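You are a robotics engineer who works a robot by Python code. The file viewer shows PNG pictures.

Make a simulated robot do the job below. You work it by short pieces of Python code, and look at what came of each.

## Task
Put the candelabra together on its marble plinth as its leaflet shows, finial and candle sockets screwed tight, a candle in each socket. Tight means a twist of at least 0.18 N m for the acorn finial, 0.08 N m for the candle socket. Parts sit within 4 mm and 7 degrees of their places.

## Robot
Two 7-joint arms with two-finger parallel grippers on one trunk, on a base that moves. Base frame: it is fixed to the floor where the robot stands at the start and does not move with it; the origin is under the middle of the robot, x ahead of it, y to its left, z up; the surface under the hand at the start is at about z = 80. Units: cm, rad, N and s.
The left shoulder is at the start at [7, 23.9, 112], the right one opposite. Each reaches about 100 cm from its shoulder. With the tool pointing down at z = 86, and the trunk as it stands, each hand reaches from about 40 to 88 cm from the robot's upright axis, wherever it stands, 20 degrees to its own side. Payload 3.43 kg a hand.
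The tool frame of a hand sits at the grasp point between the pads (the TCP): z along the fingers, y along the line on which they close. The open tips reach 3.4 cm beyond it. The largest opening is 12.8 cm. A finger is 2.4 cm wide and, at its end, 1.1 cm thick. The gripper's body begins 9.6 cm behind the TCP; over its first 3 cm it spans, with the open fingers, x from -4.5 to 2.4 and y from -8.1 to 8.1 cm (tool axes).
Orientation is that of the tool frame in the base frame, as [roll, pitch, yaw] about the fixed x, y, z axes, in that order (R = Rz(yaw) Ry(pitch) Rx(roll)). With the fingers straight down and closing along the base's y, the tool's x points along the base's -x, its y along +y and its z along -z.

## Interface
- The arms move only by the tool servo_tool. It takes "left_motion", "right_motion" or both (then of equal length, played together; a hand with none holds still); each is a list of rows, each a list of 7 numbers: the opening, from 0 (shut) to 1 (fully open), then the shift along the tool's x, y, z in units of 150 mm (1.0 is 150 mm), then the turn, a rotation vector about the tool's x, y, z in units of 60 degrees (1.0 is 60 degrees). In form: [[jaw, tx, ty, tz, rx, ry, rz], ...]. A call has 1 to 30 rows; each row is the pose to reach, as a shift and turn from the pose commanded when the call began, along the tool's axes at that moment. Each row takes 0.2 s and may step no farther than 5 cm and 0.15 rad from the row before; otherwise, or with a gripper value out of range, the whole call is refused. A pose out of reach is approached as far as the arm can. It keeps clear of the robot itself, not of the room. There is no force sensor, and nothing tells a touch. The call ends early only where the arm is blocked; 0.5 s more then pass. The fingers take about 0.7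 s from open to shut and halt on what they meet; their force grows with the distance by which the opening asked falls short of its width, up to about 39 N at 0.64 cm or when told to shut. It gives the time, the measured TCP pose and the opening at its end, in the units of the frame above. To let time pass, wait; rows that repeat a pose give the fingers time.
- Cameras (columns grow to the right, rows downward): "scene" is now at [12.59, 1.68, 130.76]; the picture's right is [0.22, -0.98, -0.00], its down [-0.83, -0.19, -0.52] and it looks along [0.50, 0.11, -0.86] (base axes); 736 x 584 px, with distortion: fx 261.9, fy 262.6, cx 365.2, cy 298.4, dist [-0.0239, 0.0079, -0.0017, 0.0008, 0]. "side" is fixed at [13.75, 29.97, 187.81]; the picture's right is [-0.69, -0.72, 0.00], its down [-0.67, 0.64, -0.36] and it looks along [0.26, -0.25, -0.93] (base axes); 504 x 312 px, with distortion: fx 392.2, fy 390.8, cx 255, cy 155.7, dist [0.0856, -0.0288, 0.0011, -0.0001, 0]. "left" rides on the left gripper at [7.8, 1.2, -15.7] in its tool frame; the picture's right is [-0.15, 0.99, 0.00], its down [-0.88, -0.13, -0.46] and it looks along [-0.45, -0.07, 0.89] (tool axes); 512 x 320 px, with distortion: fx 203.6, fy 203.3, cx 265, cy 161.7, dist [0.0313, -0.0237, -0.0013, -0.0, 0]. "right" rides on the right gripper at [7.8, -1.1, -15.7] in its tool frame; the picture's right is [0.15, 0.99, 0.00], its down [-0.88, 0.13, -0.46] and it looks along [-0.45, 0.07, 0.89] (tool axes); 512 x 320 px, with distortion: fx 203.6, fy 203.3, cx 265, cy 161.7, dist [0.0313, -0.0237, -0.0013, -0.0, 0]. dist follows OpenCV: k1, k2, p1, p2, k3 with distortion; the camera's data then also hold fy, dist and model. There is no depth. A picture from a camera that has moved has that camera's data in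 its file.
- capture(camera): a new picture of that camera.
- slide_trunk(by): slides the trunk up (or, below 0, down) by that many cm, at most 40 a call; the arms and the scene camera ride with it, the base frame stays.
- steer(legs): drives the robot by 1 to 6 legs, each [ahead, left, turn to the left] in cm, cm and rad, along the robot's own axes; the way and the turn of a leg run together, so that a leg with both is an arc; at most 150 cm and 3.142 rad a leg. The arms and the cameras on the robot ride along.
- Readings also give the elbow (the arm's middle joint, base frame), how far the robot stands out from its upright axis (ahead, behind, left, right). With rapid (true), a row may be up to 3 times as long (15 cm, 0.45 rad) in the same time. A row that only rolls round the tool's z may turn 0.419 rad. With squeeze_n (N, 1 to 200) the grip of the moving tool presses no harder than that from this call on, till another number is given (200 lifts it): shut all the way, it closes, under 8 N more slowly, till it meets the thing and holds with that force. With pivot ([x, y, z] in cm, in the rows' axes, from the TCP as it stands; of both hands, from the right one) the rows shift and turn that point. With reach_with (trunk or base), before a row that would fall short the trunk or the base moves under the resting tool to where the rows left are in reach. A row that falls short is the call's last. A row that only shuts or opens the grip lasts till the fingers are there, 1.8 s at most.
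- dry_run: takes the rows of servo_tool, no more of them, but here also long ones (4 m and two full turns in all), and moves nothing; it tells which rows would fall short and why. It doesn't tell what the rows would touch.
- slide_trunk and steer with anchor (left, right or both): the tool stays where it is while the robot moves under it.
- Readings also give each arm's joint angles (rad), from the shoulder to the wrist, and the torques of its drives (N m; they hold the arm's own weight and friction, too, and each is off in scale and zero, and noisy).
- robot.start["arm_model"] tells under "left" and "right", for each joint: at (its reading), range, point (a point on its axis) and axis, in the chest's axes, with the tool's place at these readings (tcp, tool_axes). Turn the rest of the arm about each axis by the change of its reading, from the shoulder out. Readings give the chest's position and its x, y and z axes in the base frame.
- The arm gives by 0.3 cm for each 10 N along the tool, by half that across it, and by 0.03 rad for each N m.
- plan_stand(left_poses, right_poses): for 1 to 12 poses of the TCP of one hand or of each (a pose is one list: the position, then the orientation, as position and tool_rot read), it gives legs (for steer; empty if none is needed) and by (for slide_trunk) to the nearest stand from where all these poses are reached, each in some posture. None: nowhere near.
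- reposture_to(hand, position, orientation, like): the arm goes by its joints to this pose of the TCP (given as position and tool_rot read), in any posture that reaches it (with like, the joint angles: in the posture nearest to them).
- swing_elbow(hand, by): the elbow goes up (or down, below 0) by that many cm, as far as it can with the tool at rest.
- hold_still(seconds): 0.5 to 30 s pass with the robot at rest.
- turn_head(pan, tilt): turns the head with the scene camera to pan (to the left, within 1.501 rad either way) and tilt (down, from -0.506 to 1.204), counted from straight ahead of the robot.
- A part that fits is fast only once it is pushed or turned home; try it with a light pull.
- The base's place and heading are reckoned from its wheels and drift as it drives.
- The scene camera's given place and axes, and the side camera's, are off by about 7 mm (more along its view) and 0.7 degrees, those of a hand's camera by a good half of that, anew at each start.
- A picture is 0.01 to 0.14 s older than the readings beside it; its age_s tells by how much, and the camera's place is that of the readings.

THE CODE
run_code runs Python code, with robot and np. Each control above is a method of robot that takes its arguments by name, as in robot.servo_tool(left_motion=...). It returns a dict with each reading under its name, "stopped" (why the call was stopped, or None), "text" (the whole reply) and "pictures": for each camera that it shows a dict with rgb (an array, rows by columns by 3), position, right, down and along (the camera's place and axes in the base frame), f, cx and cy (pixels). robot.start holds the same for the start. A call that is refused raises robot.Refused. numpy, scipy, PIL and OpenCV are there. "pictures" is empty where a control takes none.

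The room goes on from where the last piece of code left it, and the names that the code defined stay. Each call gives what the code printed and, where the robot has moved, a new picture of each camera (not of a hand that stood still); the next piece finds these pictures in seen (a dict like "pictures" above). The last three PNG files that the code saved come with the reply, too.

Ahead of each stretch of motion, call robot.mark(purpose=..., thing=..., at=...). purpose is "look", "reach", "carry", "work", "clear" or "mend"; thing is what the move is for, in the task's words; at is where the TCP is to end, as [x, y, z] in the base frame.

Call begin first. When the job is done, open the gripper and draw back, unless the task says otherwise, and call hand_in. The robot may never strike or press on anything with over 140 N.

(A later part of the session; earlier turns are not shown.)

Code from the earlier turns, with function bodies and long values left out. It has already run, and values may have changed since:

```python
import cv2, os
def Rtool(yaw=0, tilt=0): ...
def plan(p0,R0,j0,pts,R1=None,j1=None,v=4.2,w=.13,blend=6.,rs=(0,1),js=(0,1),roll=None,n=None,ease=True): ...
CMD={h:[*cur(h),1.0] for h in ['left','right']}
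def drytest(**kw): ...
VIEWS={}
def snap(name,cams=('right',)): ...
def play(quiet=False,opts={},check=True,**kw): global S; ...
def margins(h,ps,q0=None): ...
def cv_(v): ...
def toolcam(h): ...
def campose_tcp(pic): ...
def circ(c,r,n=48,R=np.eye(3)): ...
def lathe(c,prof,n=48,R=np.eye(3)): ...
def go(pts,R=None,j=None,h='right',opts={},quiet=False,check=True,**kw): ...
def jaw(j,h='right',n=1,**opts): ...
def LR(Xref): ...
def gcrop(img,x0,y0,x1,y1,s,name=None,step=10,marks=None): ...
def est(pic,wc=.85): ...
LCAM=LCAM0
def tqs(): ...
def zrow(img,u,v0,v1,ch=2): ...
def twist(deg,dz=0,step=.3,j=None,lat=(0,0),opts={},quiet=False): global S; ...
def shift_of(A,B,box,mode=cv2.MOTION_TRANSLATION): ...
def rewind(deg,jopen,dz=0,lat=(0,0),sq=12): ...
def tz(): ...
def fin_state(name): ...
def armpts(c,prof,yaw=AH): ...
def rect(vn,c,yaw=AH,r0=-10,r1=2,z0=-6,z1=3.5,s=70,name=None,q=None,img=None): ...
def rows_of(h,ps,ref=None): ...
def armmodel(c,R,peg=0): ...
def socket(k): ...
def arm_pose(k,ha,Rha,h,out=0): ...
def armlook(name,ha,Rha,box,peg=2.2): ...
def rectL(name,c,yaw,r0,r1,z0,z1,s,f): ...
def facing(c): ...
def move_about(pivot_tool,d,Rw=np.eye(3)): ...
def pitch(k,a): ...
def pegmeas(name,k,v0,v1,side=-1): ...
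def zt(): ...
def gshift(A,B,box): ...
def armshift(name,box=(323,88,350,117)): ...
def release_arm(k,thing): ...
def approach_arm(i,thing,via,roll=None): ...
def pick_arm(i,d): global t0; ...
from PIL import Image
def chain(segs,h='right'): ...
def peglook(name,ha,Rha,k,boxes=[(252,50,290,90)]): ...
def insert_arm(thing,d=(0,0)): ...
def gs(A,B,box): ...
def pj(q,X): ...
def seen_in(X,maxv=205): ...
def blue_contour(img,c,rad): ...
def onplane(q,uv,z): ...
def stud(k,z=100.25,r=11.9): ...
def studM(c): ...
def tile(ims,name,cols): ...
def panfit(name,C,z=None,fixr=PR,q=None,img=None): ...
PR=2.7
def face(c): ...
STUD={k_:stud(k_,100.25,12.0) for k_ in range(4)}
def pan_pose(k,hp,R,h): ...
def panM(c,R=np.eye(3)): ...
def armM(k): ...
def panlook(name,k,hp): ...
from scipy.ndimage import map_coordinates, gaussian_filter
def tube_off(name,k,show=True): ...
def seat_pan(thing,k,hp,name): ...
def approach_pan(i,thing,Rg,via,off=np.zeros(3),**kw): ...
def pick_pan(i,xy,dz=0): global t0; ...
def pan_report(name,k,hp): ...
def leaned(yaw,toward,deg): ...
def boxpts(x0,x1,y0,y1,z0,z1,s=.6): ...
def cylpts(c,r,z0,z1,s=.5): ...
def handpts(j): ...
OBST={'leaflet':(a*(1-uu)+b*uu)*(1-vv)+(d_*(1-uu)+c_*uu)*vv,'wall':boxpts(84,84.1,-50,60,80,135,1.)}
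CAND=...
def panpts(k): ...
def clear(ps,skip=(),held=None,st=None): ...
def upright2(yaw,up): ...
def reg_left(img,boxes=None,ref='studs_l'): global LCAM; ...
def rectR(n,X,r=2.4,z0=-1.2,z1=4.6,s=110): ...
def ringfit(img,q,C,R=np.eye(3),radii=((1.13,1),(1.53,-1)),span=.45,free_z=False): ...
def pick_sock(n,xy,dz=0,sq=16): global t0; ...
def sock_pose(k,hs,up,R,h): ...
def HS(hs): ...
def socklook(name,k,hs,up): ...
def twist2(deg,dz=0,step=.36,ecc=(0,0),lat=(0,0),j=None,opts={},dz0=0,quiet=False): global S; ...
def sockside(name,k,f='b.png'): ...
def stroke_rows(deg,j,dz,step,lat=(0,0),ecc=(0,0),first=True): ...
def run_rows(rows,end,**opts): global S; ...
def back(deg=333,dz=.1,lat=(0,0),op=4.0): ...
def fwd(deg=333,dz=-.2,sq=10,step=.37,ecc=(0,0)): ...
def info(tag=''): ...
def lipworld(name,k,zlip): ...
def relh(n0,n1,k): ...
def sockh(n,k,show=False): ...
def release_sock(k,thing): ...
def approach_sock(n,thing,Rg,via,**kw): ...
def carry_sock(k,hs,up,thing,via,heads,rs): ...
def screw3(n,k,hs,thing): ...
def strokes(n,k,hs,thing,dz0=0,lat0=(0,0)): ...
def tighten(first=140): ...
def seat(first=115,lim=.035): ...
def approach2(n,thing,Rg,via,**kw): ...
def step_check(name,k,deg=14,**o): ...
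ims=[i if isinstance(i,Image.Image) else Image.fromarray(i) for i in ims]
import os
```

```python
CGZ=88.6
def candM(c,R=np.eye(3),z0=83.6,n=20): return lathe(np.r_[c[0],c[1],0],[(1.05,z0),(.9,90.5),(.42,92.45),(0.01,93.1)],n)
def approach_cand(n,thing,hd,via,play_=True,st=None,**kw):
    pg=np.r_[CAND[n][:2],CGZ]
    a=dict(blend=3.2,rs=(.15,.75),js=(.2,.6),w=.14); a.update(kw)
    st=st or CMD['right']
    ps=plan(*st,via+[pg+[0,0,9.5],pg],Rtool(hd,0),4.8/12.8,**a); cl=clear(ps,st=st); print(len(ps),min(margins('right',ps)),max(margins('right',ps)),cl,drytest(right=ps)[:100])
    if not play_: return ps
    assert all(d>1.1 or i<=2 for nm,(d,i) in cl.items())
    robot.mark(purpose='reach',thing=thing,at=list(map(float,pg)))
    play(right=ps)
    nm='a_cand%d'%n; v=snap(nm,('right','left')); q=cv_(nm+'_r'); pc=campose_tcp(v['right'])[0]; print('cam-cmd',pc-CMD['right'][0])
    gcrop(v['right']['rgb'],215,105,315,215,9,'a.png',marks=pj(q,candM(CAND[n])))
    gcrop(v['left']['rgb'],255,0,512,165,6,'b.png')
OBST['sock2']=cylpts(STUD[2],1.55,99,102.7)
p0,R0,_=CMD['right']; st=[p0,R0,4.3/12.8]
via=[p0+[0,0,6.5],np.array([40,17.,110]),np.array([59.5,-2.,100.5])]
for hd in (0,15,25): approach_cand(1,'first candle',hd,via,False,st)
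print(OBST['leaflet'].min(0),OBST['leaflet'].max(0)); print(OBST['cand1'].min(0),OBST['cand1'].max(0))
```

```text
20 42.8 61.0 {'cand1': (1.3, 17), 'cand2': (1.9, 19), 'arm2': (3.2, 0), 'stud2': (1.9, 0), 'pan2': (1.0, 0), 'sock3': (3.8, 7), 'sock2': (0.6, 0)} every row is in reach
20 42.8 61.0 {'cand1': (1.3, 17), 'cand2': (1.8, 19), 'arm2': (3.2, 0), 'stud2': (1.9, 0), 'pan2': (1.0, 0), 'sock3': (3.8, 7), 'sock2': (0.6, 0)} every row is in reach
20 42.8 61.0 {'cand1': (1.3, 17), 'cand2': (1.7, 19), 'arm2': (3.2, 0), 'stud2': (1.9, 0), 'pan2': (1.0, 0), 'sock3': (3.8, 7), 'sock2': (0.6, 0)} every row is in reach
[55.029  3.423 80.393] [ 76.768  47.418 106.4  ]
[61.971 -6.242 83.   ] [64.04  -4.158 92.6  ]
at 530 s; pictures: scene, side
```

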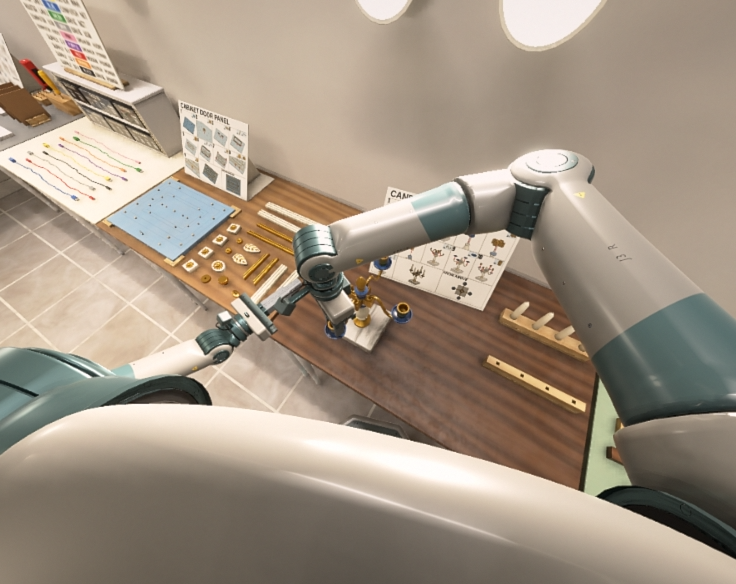

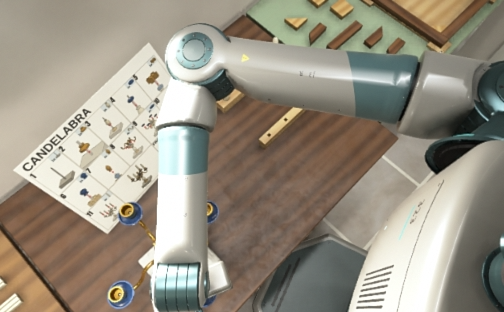

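```python
release_sock(2,'fourth candle socket')
p0=CMD['right'][0].copy()
approach_cand(1,'first candle',15,[p0+[0,0,6.7],np.array([41,16.,110.5]),np.array([61.3,-3.6,103.])])
```

```text
20 42.8 61.1 {'cand1': (1.3, 17), 'cand2': (1.8, 19), 'arm2': (3.2, 0), 'stud2': (1.9, 0), 'pan2': (1.0, 0), 'sock2': (0.6, 0)} every row is in reach
right t 535.9 p [63.01 -5.28 88.53] err [ 0.02 -0.08 -0.07] rerr [ 0.006 -0.002 -0.   ] open 4.74 chest z 140.3 
    q [1.299, 0.827, -1.927, 1.492, -1.74, 1.0, -2.302] tq [25.2, 3.25, 6.69, -0.13, 0.39, 0.27, -0.03]
cam-cmd [0.144 0.064 0.002]
at 536 s; pictures: scene, right, left, side, a.png, b.png
```

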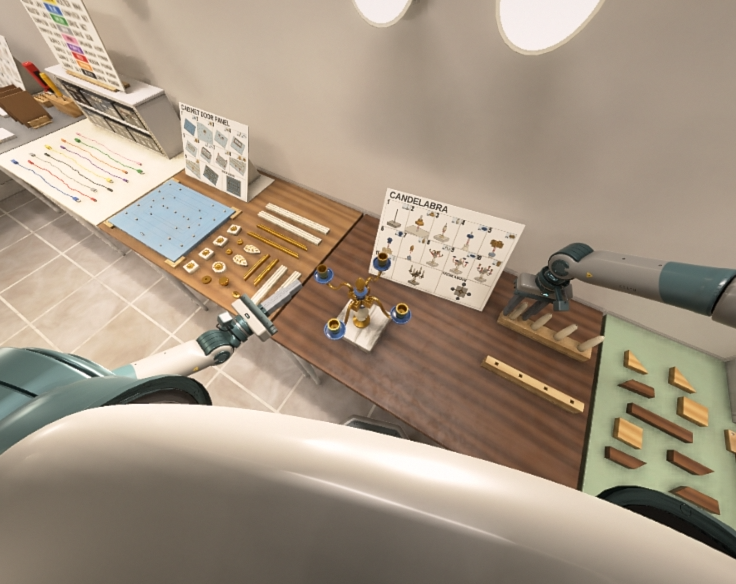

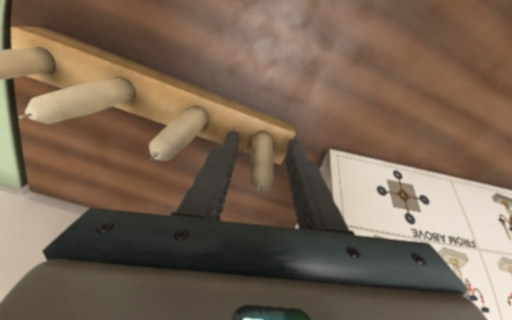

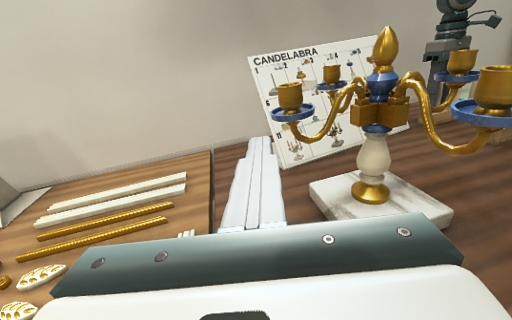

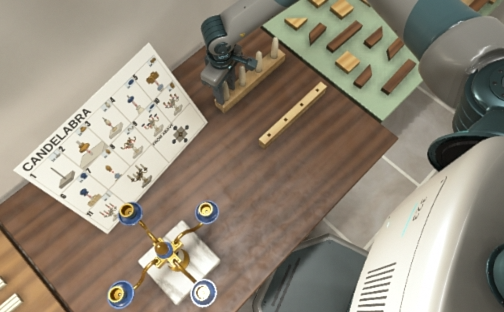

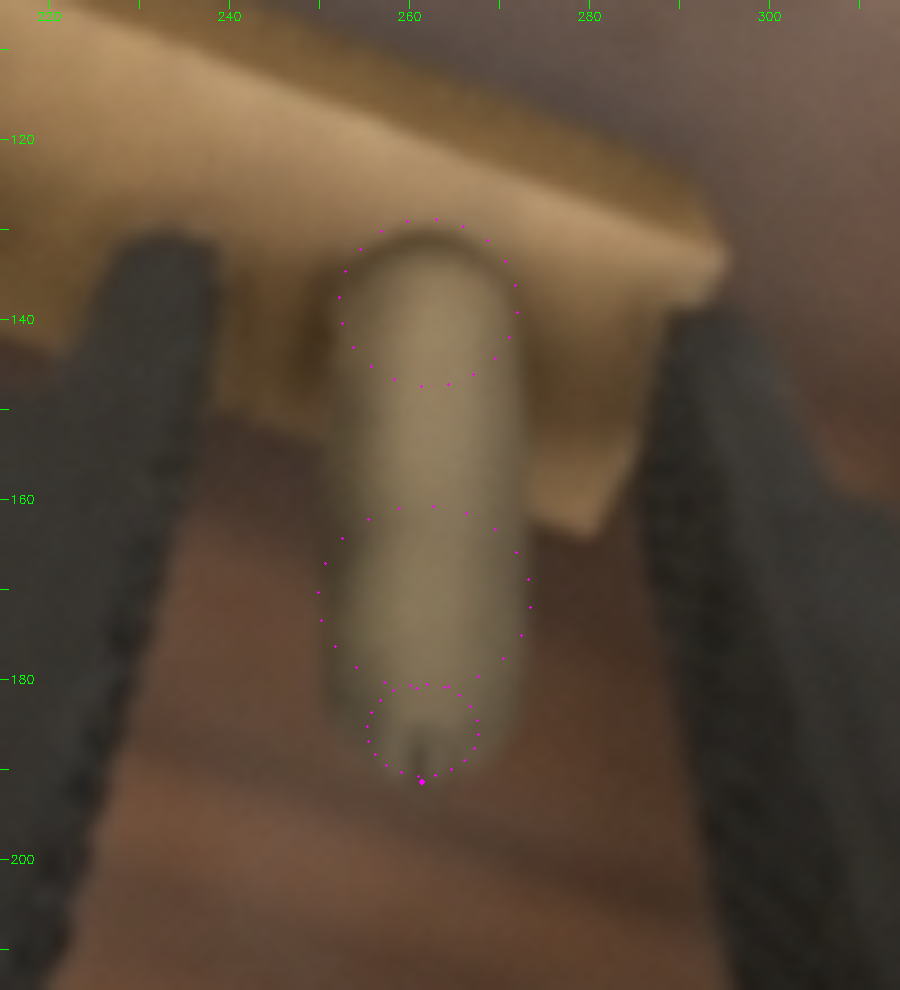

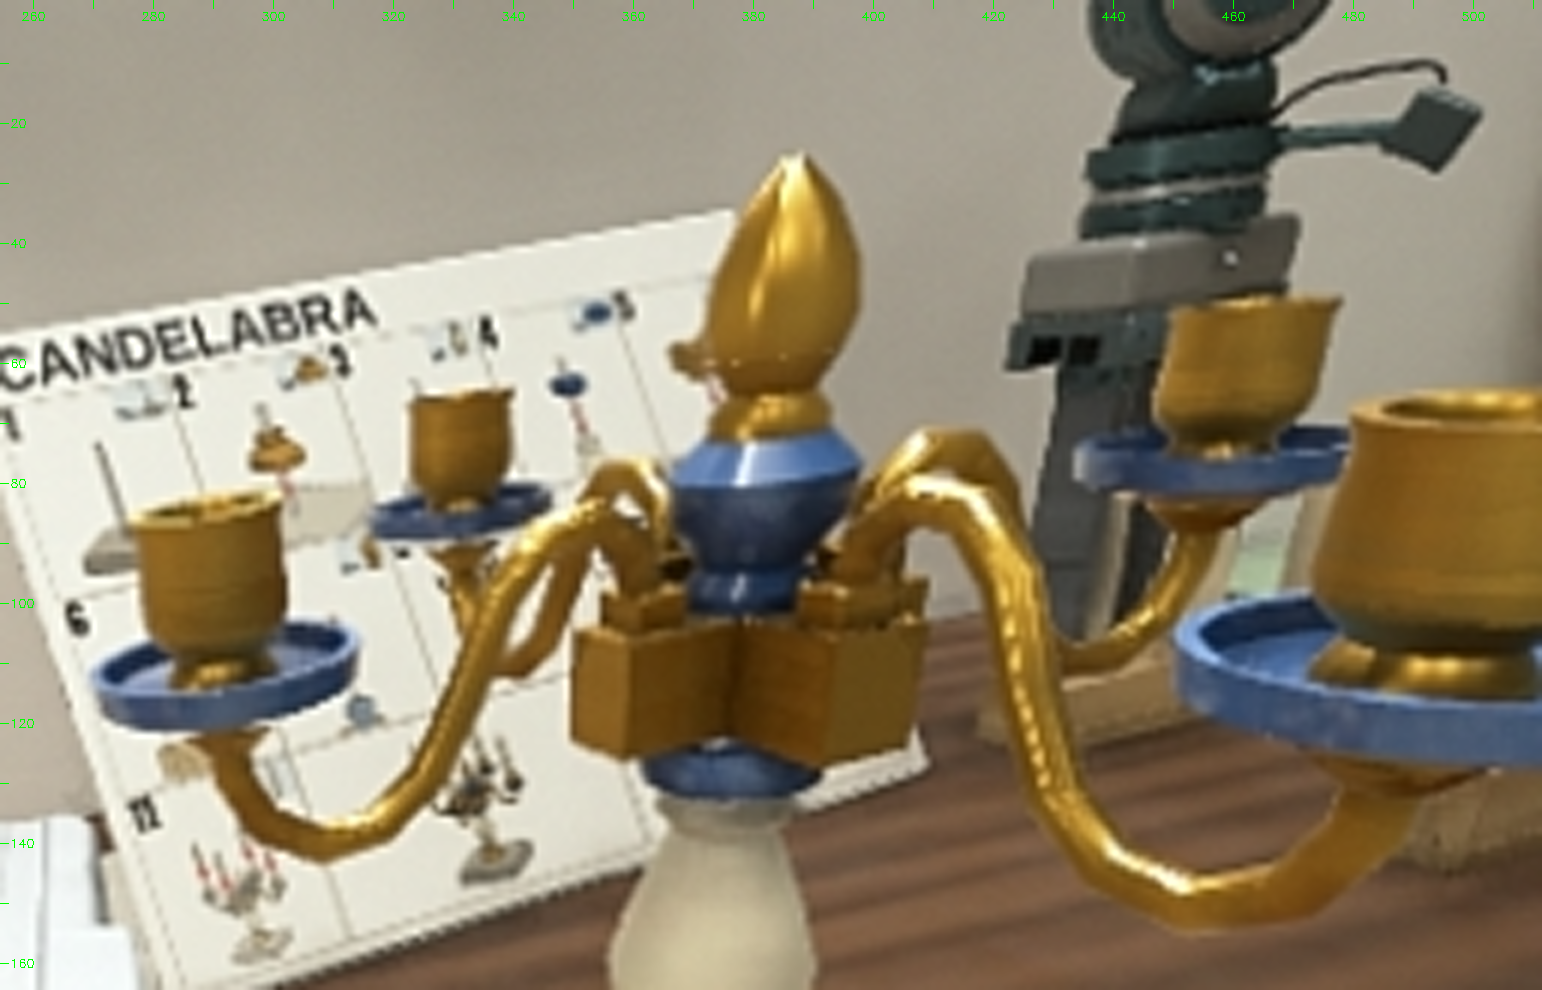

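```python
t0=tqs(); jaw(0,n=2,squeeze_n=15); info('grip')
v=snap('g_cand1',('right',)); pic=v['right']; p,R=est(pic,.5); print(p, R.T@[0,0,1.])
T=toolcam('right')
def candT(b=(0,0),t=(0,0),zt=-3.85,zb=5.0,n=20):
    "candle in the tool frame: b is its axis at depth zb, t at the top"
    f=lambda z:np.r_[np.array(t)+(np.array(b)-np.array(t))*(z-zt)/(zb-zt),z]
    return np.vstack([circ(f(z),r,n) for r,z in [(1.03,zb),(.86,zt+1.4),(.42,zt)]]+[f(zt)[None]])
gcrop(pic['rgb'],225,110,305,205,11,'a.png',marks=pj(T,candT()))
gcrop(VIEWS['a_cand1_r']['rgb'],0,30,230,180,6,'b.png',marks=pj(cv_('a_cand1_r'),np.vstack([candM(CAND[n]) for n in (2,3,4)])))
```

```text
right t 537.9 p [63.05 -5.31 88.54] err [ 0.06 -0.11 -0.06] rerr [0.005 0.001 0.001] open 1.94 chest z 140.3 
    q [1.299, 0.826, -1.927, 1.489, -1.733, 1.004, -2.307] tq [25.67, 3.23, 6.68, 0.09, 0.37, 0.2, -0.14]
grip t 537.9 p [63.05 -5.31 88.54] err [ 0.06 -0.11 -0.06] open 1.94 q7 -2.307 F [-0.1 -0.2 -0.3] tz (-0.14, 0.0008)
[63.097 -5.253 88.549] [ 0.001  0.005 -1.   ]
at 538 s; pictures: scene, right, side, a.png, b.png
```

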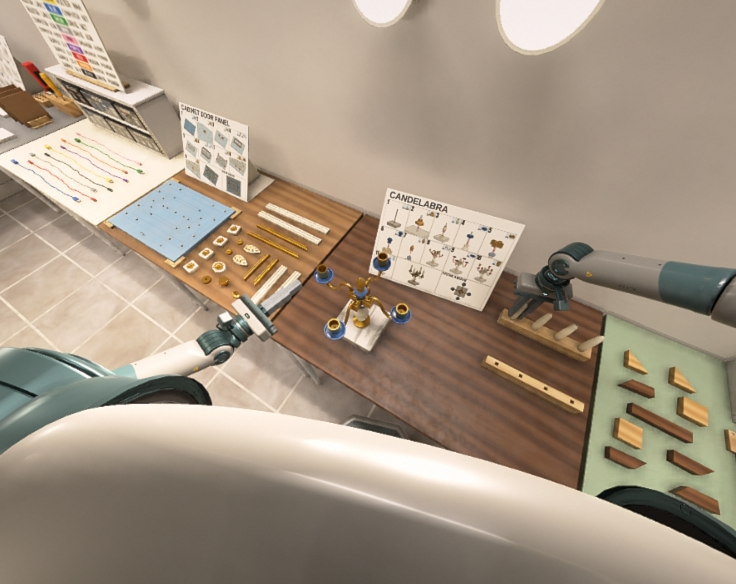

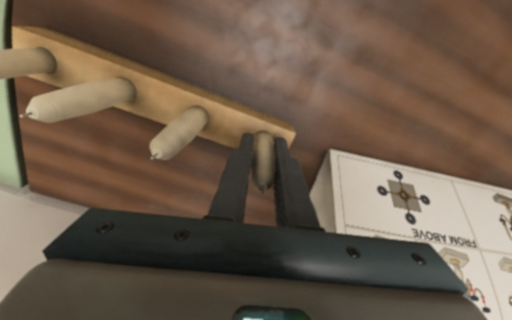

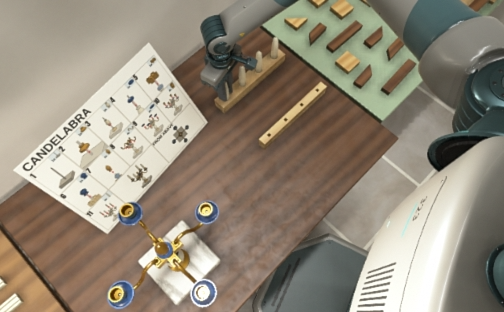

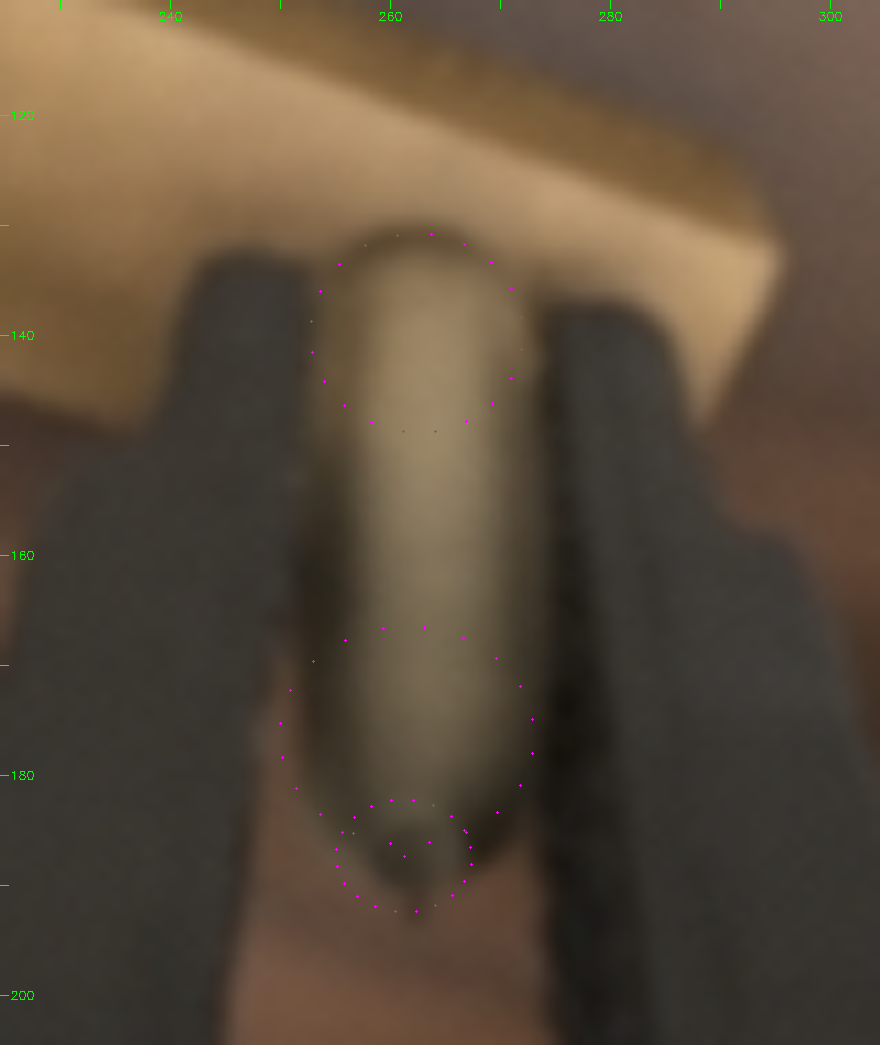

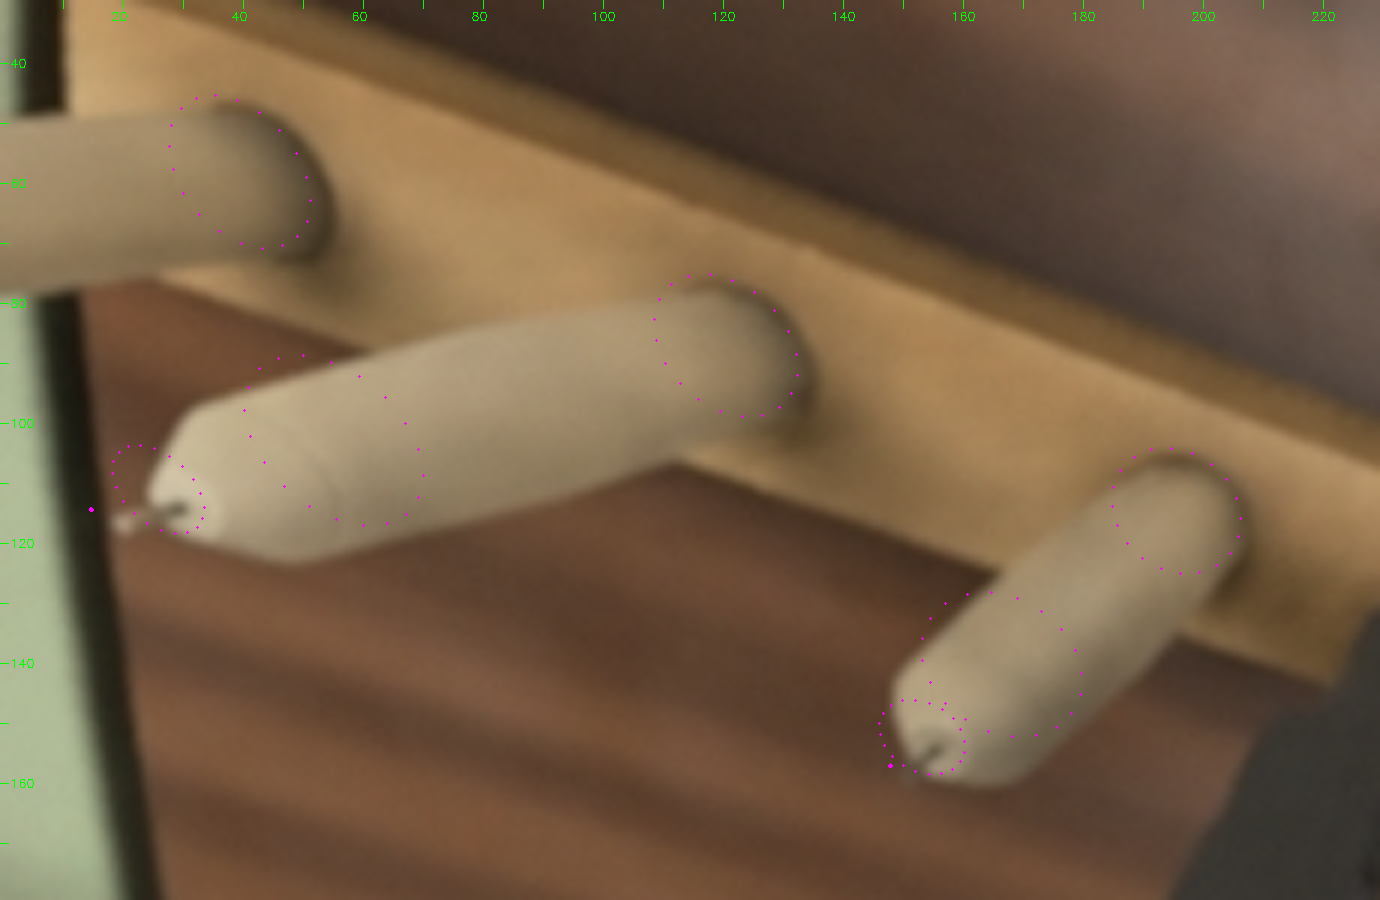

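```python
LIPZ=102.62
def HC(zb=8.6): return (1.95,cylpts((0,0),1.05,-3.5,zb))
def carry_cand(n,k,thing,hd,via,zh,off=(0,0),up=np.array([0,0,-1.]),zb=8.6,play_=True,rs=(.2,.85),foot=(0,0)):
    p0=CMD['right'][0].copy(); Rg=upright2(hd,up)
    ph=np.r_[STUD[k][:2]+np.array(off)-(Rg@np.r_[foot[0],foot[1],zb])[:2],zh]
    e=(via[-1]-ph)*[1,1,0]; e/=np.linalg.norm(e)
    ps=chain([([p0+[0,0,8]]+via+[ph+e*.5+[0,0,1.6]],Rg,None,dict(blend=3.2,rs=rs,w=.14)),([ph+[0,0,.6],ph],None,None,dict(v=.8,blend=.4,ease=False))])
    cl=clear(ps,skip=('cand%d'%n,),held=HC(zb)); t=drytest(right=ps+[(ph-[0,0,4],Rg,0)]); print(len(ps),min(margins('right',ps)),max(margins('right',ps)),cl,t[:100],[p.round(1) for p,_,_ in ps[:4]])
    if not play_: return
    assert all(d>1.5 for nm,(d,i) in cl.items() if nm not in('stud%d'%k,'pan%d'%k,'sock%d'%k))
    robot.mark(purpose='carry',thing=thing,at=list(map(float,ph-[0,0,zh-(LIPZ-2.25+zb)])))
    play(right=ps); OBST.pop('cand%d'%n,None)
via=[np.array([55,12,109.]),np.array([42.8,35.5,114.5]),np.array([37.6,44.2,114.3])]
carry_cand(1,1,'first candle',60,via,111.6,play_=False)
```

```text
code127:12: RuntimeWarning: invalid value encountered in divide
  return Rot.from_rotvec(ax/s*np.arctan2(s,a[2])).as_matrix()@R
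Traceback (most recent call last):
  File "code184", line 14, in <module>
    carry_cand(1,1,'first candle',60,via,111.6,play_=False)
    ~~~~~~~~~~^^^^^^^^^^^^^^^^^^^^^^^^^^^^^^^^^^^^^^^^^^^^^
  File "code184", line 7, in carry_cand
    ps=chain([([p0+[0,0,8]]+via+[ph+e*.5+[0,0,1.6]],Rg,None,dict(blend=3.2,rs=rs,w=.14)),([ph+[0,0,.6],ph],None,None,dict(v=.8,blend=.4,ease=False))])
  File "code87", line 5, in chain
    ps=plan(*st,pts,R,j,**kw); out+=ps; st=list(ps[-1])
  File "code9", line 44, in plan
    N=n or max(1,int(np.ceil(tot+2*e-1e-6)))
                 ~~~^^^^^^^^^^^^^^^^^^^^^^^
ValueError: cannot convert float NaN to integer
at 538 s; pictures: none, as the robot has not moved
```

```python
upc=np.array([0.001,0.005,-1.])
def candlook(name,k,zb=7.5,foot=(0,0)):
    v=snap(name,('right','left')); print(reg_left(v['left']['rgb'])); pic=v['right']; q=cv_(name+'_r'); p,R=campose_tcp(pic)
    f=p+R@np.r_[foot[0],foot[1],zb]; print('foot-stud cam',(f-STUD[k]).round(2),'tcp',(pic['tcp'][0]+pic['tcp'][1]@np.r_[foot[0],foot[1],zb]-STUD[k]).round(2),'rg',LR(STUD[k])[1].round(2),'tool x',R[:2,0].round(2))
    L=np.r_[STUD[k][:2],LIPZ]
    try:
        X,e,uv=panfit(name+'_r',np.r_[STUD[k][:2],99.87],99.87,PR); print('pan centre - stud',(X-STUD[k])[:2].round(3),e,len(uv),'foot - pan',(f-X)[:2].round(3))
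    except Exception as e_: X=np.r_[STUD[k][:2],99.87]; print('no pan fit')
    gcrop(pic['rgb'],230,95,300,165,14,'a.png',marks=pj(q,np.vstack([circ(f,1.05,20),circ(L,1.55,30),circ(X,PR,48)])))
    rect(None,L,face(L),-3.2,3.2,-2.6,4.4,150,'b.png',q=LCAM,img=v['left']['rgb'])
    return v
carry_cand(1,1,'first candle',60,via,111.6,up=upc)
t0=tqs(); v=candlook('o_cand1',1)
```

```text
22 52.4 65.2 {'cand2': (3.2, 0), 'column': (3.5, 15), 'stud1': (2.7, 21), 'pan1': (3.1, 21), 'sock1': (0.4, 21), 'sock0': (3.4, 13)} every row is in reach [array([63. , -5.2, 89.6]), array([63. , -5.2, 92.8]), array([62.6, -4.3, 96.7]), array([61.2, -1.4, 99.3])]
right t 543.5 p [ 35.52  47.32 111.62] err [-0.04 -0.11  0.02] rerr [ 0.001  0.    -0.003] open 1.94 chest z 139.93 
    q [1.592, -0.222, -1.724, 1.333, -1.511, 1.414, -2.286] tq [28.72, 0.75, 8.03, -0.77, 0.42, 0.08, -0.12]
[0.51 0.12]
foot-stud cam [ 0.01 -0.14  3.78] tcp [-0.04 -0.1   3.87] rg [-0.29 -0.96  0.  ] tool x [-0.5  -0.87]
pan centre - stud [-0.028 -0.073] 0.031 31 foot - pan [ 0.039 -0.071]
at 544 s; pictures: scene, right, left, side, a.png, b.png
```

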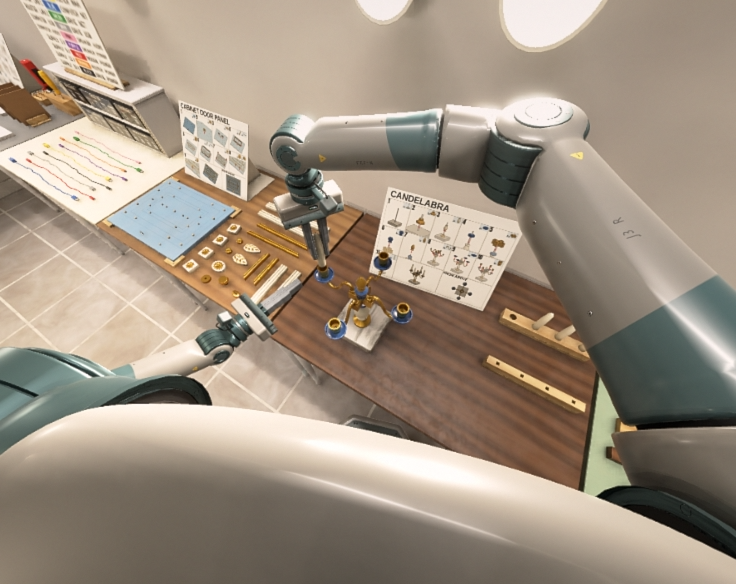

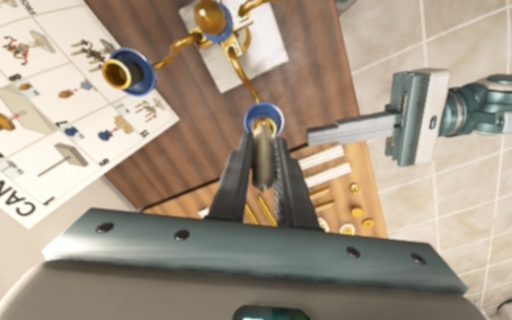

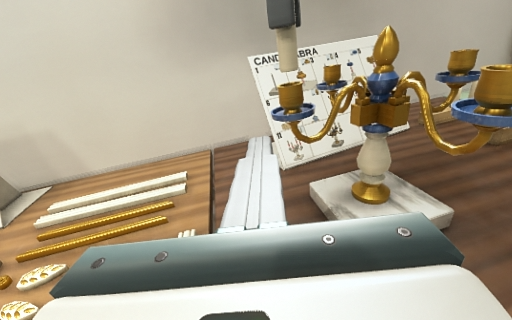

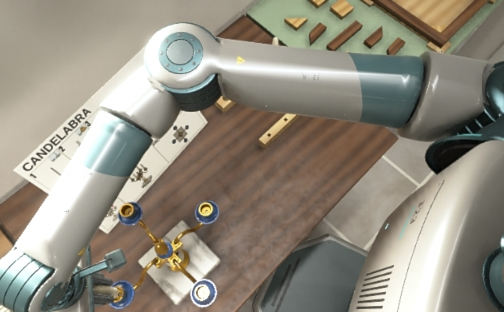

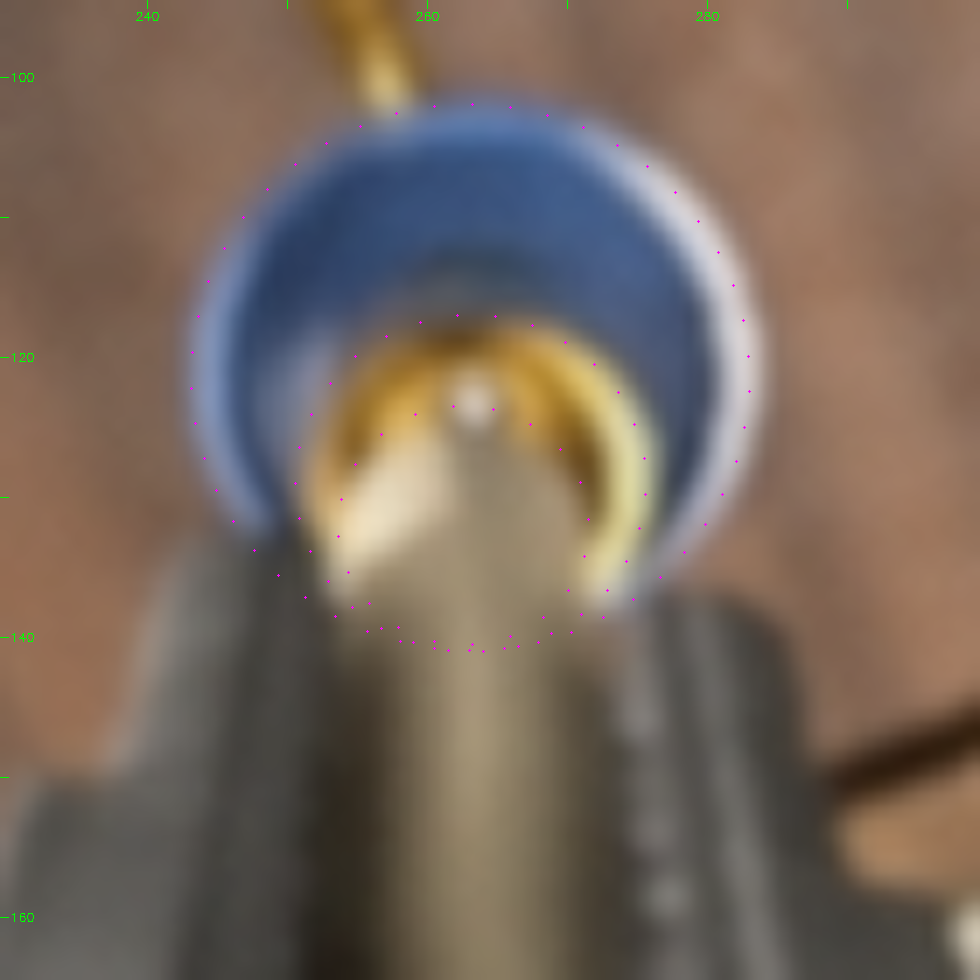

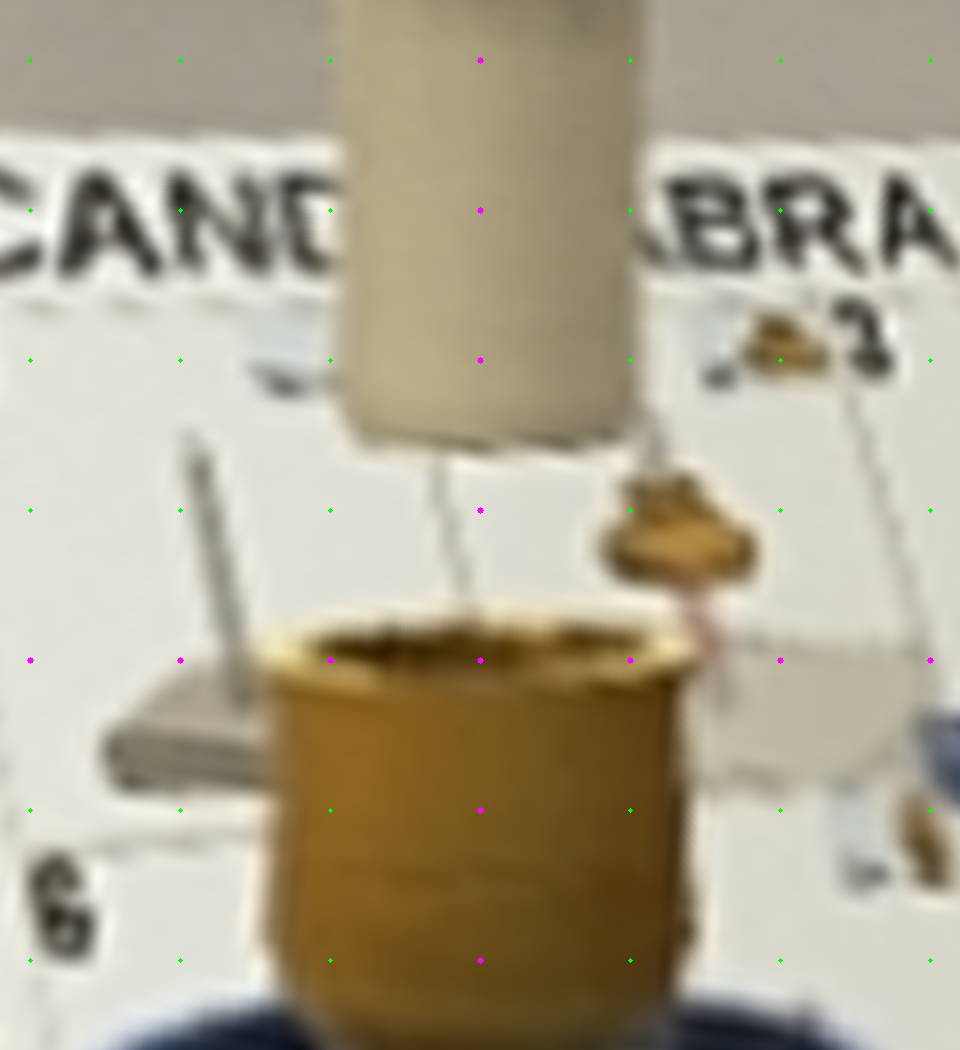

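```python
p0=CMD['right'][0].copy()
go([p0+[-.01,.04,-2.3]],v=.8,quiet=True); info('mouth')
v=candlook('o_cand1b',1,7.55)
```

```text
mouth t 544.8 p [ 35.47  47.39 109.87] err [-0.08 -0.08  0.57] open 1.94 q7 -2.285 F [ 1.2  2.6 15.8] tz (0.06, -0.0006)
[-0.01  0.24]
foot-stud cam [0.02 0.05 2.15] tcp [-0.03  0.02  2.07] rg [-0.29 -0.96  0.  ] tool x [-0.5  -0.87]
pan centre - stud [-0.11  0.02] 0.029 32 foot - pan [0.133 0.026]
at 545 s; pictures: scene, right, left, side, a.png, b.png
```

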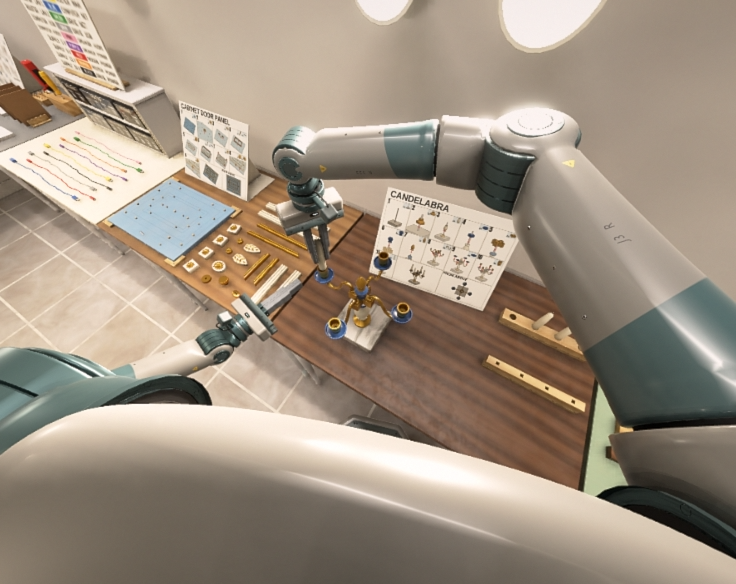

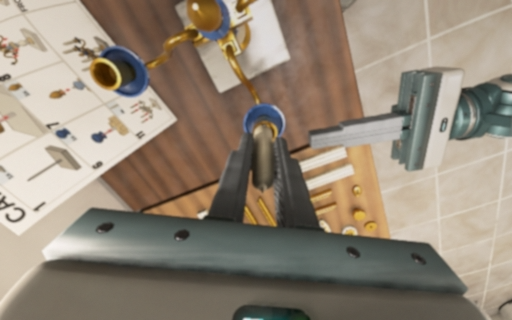

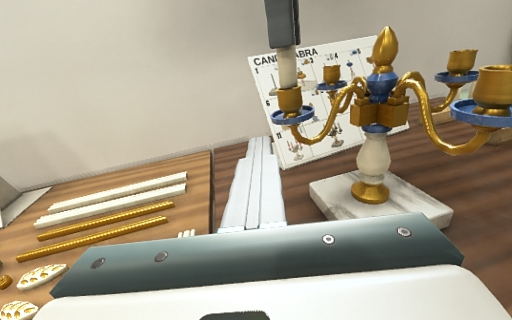

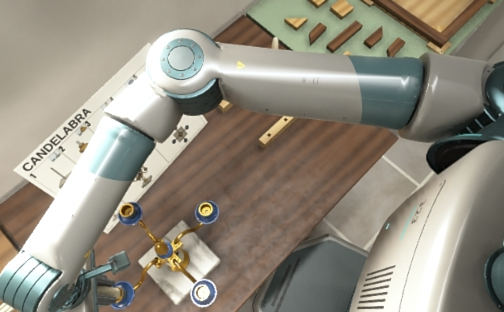

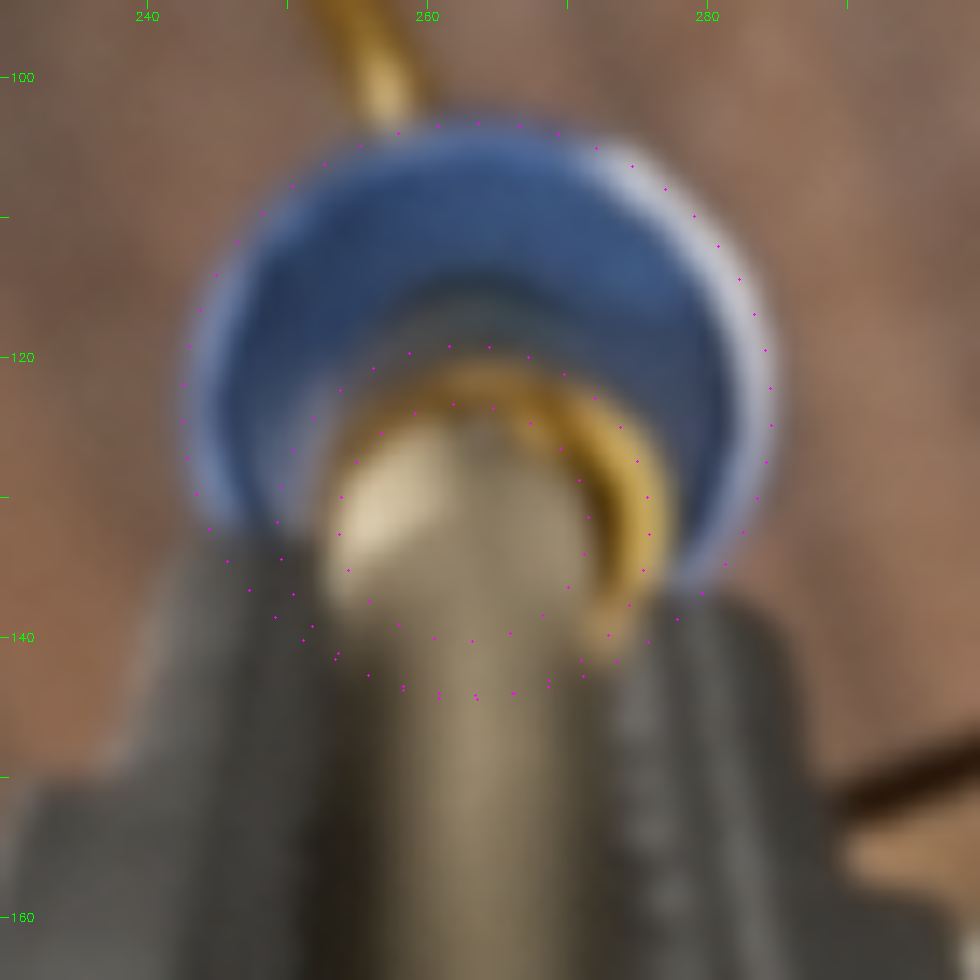

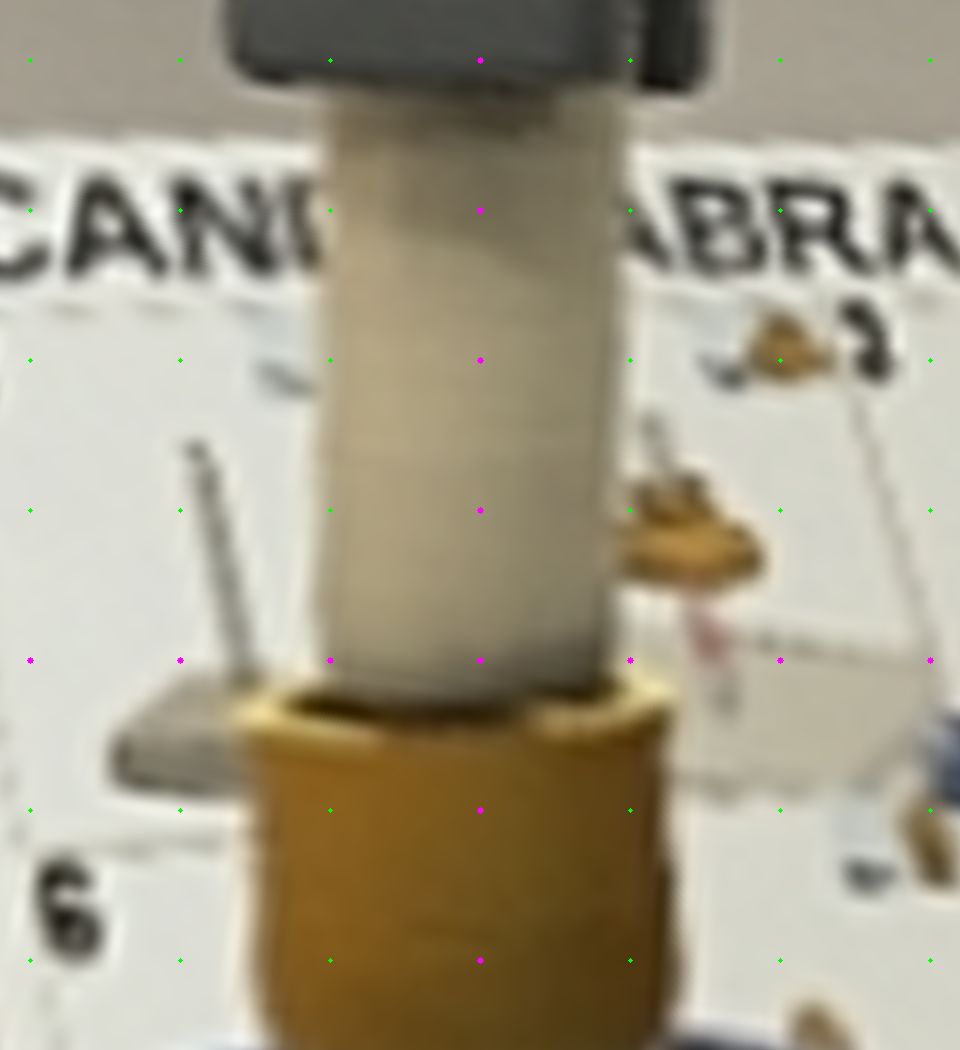

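```python
def planeview(name,C,f,half=2.2,s=200,marks=None,gam=1):
    "hand picture resampled on the tool-normal plane through C (tool frame); right = tool y, up = tool x"
    img=VIEWS[name+'_r']['rgb']; yy,xx=np.meshgrid(np.arange(-half,half,1/s),np.arange(half,-half,-1/s))
    X=np.c_[xx.ravel(),yy.ravel(),0*xx.ravel()]+np.array([0,0,C]); uv=pj(T,X).astype(np.float32)
    out=cv2.remap(img,uv[:,0].reshape(xx.shape),uv[:,1].reshape(xx.shape),cv2.INTER_LANCZOS4).copy()
    for a in np.arange(-2,2.01,.5):
        for b in np.arange(-2,2.01,.5): cv2.circle(out,(int((b+half)*s),int((half-a)*s)),2,(0,255,0) if a and b else (255,0,255),-1)
    for (cx,cy,r,col) in marks or []:
        for t in np.linspace(0,2*np.pi,60): cv2.circle(out,(int((cy+r*np.sin(t)+half)*s),int((half-cx-r*np.cos(t))*s)),1,col,-1)
    im=Image.fromarray(out)
    if f: im.save(f)
    return im
def edgefit(name,z,r,c0,fun,amax=80,w=.07,span=.3):
    "centre of an edge circle on the plane z of the tool frame, from the arc that faces the camera"
    from scipy.optimize import minimize
    A=gaussian_filter(fun(VIEWS[name+'_r']['rgb'].astype(float)),.4); a=np.radians(np.linspace(-amax,amax,41)); U=np.c_[np.cos(a),np.sin(a),0*a]
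    def samp(P): uv=pj(T,P); return map_coordinates(A,[uv[:,1],uv[:,0]],order=3,mode='nearest')
    rr=np.arange(-span,span+.001,.01); c=np.r_[c0,z]
    for it in range(3):
        Pf=np.array([samp(c+U*(r+d)) for d in rr]); G=-np.gradient(Pf,axis=0); G=gaussian_filter(G,(3,0)); e=rr[G.argmax(0)]; wt=np.clip(G.max(0),0,None); wt=np.minimum(wt/np.median(wt),1)
        from scipy.optimize import least_squares
        s=least_squares(lambda x:wt*(U[:,:2]@x[:2]+x[2]-e),[0,0,0],loss='soft_l1',f_scale=.03); s2=least_squares(lambda x:wt*(U[:,:2]@x[:2]-e),[0,0],loss='soft_l1',f_scale=.03)
        c[:2]+=s2.x
    return c[:2].round(3),'free r',(c[:2]-s2.x+s.x[:2]).round(3),round(r+s.x[2],3),'rms',round(float(np.sqrt((s2.fun**2).mean())),3)
yel=lambda I:(I[...,0]-I[...,2])/(I.sum(2)/3+20)
for nm,z in (('o_cand1',111.6-LIPZ),('o_cand1b',7.58)):
    print(nm,'lip',edgefit(nm,z,1.53,[0,.15],yel,95))
    print('foot',edgefit(nm,7.45,1.0,[0,0.],lambda I:-yel(I),70,span=.22))
tile([planeview('o_cand1',111.6-LIPZ,None,s=150),planeview('o_cand1',7.45,None,s=150),planeview('o_cand1b',7.5,None,s=150)],'a.png',3)
```

```text
o_cand1 lip (array([-0.076,  0.278]), 'free r', array([-0.13,  0.28]), np.float64(1.57), 'rms', 0.065)
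foot (array([ 0.059, -0.007]), 'free r', array([ 0.079, -0.007]), np.float64(0.987), 'rms', 0.1)
o_cand1b lip (array([-0.035,  0.286]), 'free r', array([-0.088,  0.289]), np.float64(1.57), 'rms', 0.04)
foot (array([0.014, 0.066]), 'free r', array([-0.061,  0.059]), np.float64(1.06), 'rms', 0.028)
at 545 s; pictures: a.png
```

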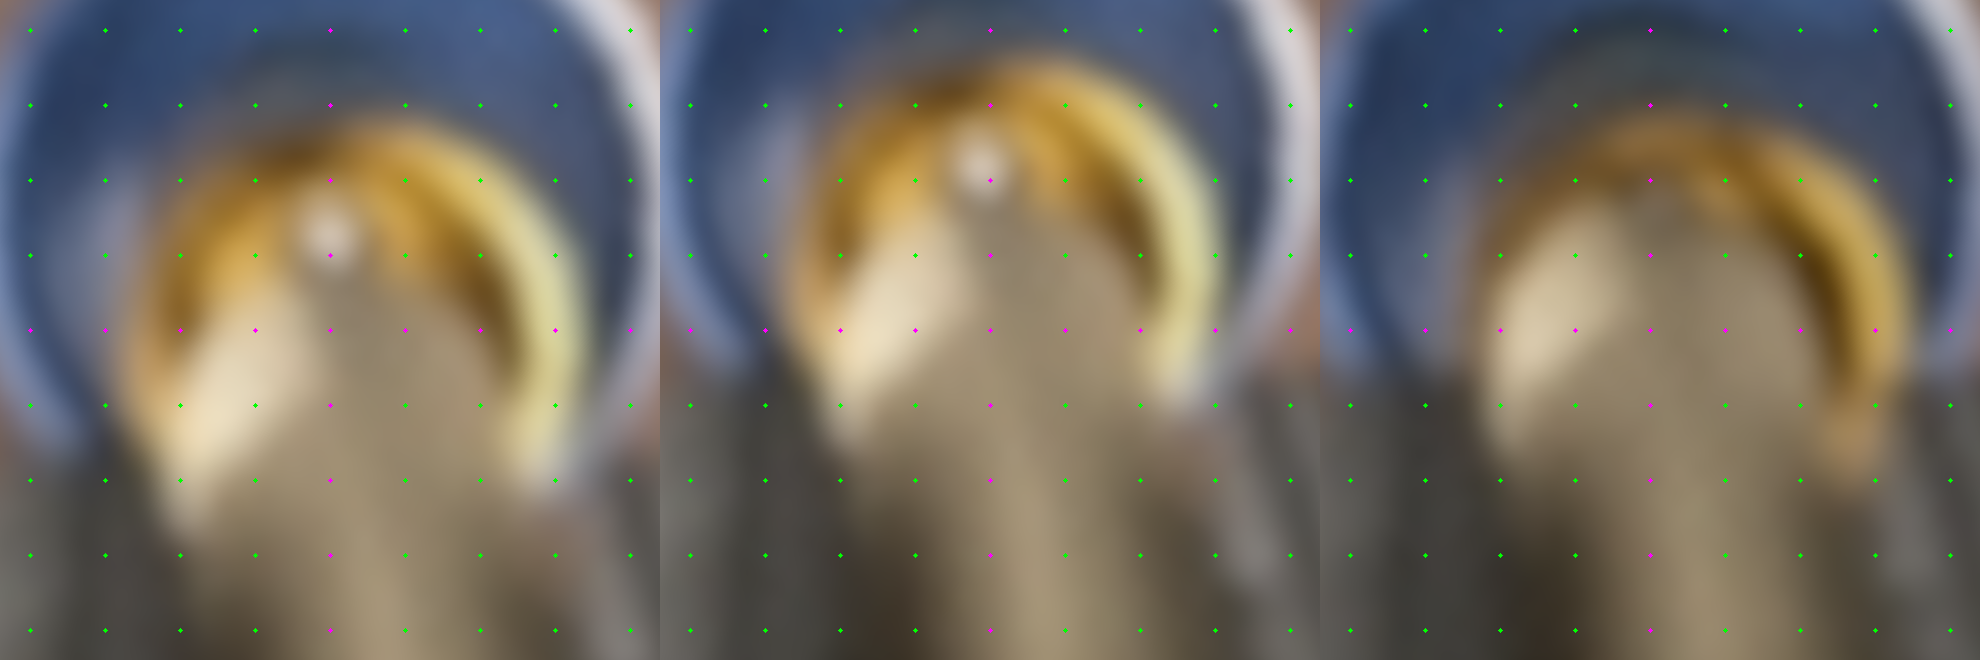

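```python
p0=CMD['right'][0].copy()
robot.mark(purpose='mend',thing='first candle',at=list(map(float,p0+[-.16,0,1.1])))
go([p0+[-.03,0,.85],p0+[-.16,0,1.1]],v=.6,blend=.1,ease=False,quiet=True); info('eased')
def candlook2(name,k,zb=7.55):
    v=snap(name,('right','left')); reg_left(v['left']['rgb']); pic=v['right']; p,R=est(pic,.5)
    L=np.r_[STUD[k][:2],LIPZ]; zl=p[2]-LIPZ
    print('foot over lip',round(zl-zb,2),'foot-stud',(p+R@[0,0,zb]-L)[:2].round(2),'rg',LR(L)[1][:2].round(2),'tx',R[:2,0].round(2),'ty',R[:2,1].round(2))
    print('lip',edgefit(name,zl,1.55,[0,.0],yel,95)); print('foot',edgefit(name,zb-.1,1.02,[0,0.],lambda I:-yel(I),70,span=.22))
    tile([planeview(name,zl,None,s=180),planeview(name,zb-.1,None,s=180)],'a.png',2)
    rect(None,L,face(L),-2.5,2.5,-2,3,200,'b.png',q=LCAM,img=v['left']['rgb'])
    return v
v=candlook2('o_cand1c',1)
```

```text
eased t 545.9 p [ 35.31  47.31 110.25] err [-0.08 -0.16 -0.15] open 1.94 q7 -2.281 F [0.3 0.8 0.9] tz (-0.13, -0.0016)
foot over lip 0.09 foot-stud [-0.27 -0.11] rg [-0.29 -0.96] tx [-0.5  -0.87] ty [-0.87  0.5 ]
lip (array([-0.265,  0.018]), 'free r', array([-0.344,  0.017]), np.float64(1.616), 'rms', 0.044)
foot (array([-0.084, -0.058]), 'free r', array([-0.163, -0.058]), np.float64(1.085), 'rms', 0.022)
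at 546 s; pictures: scene, right, left, side, a.png, b.png
```

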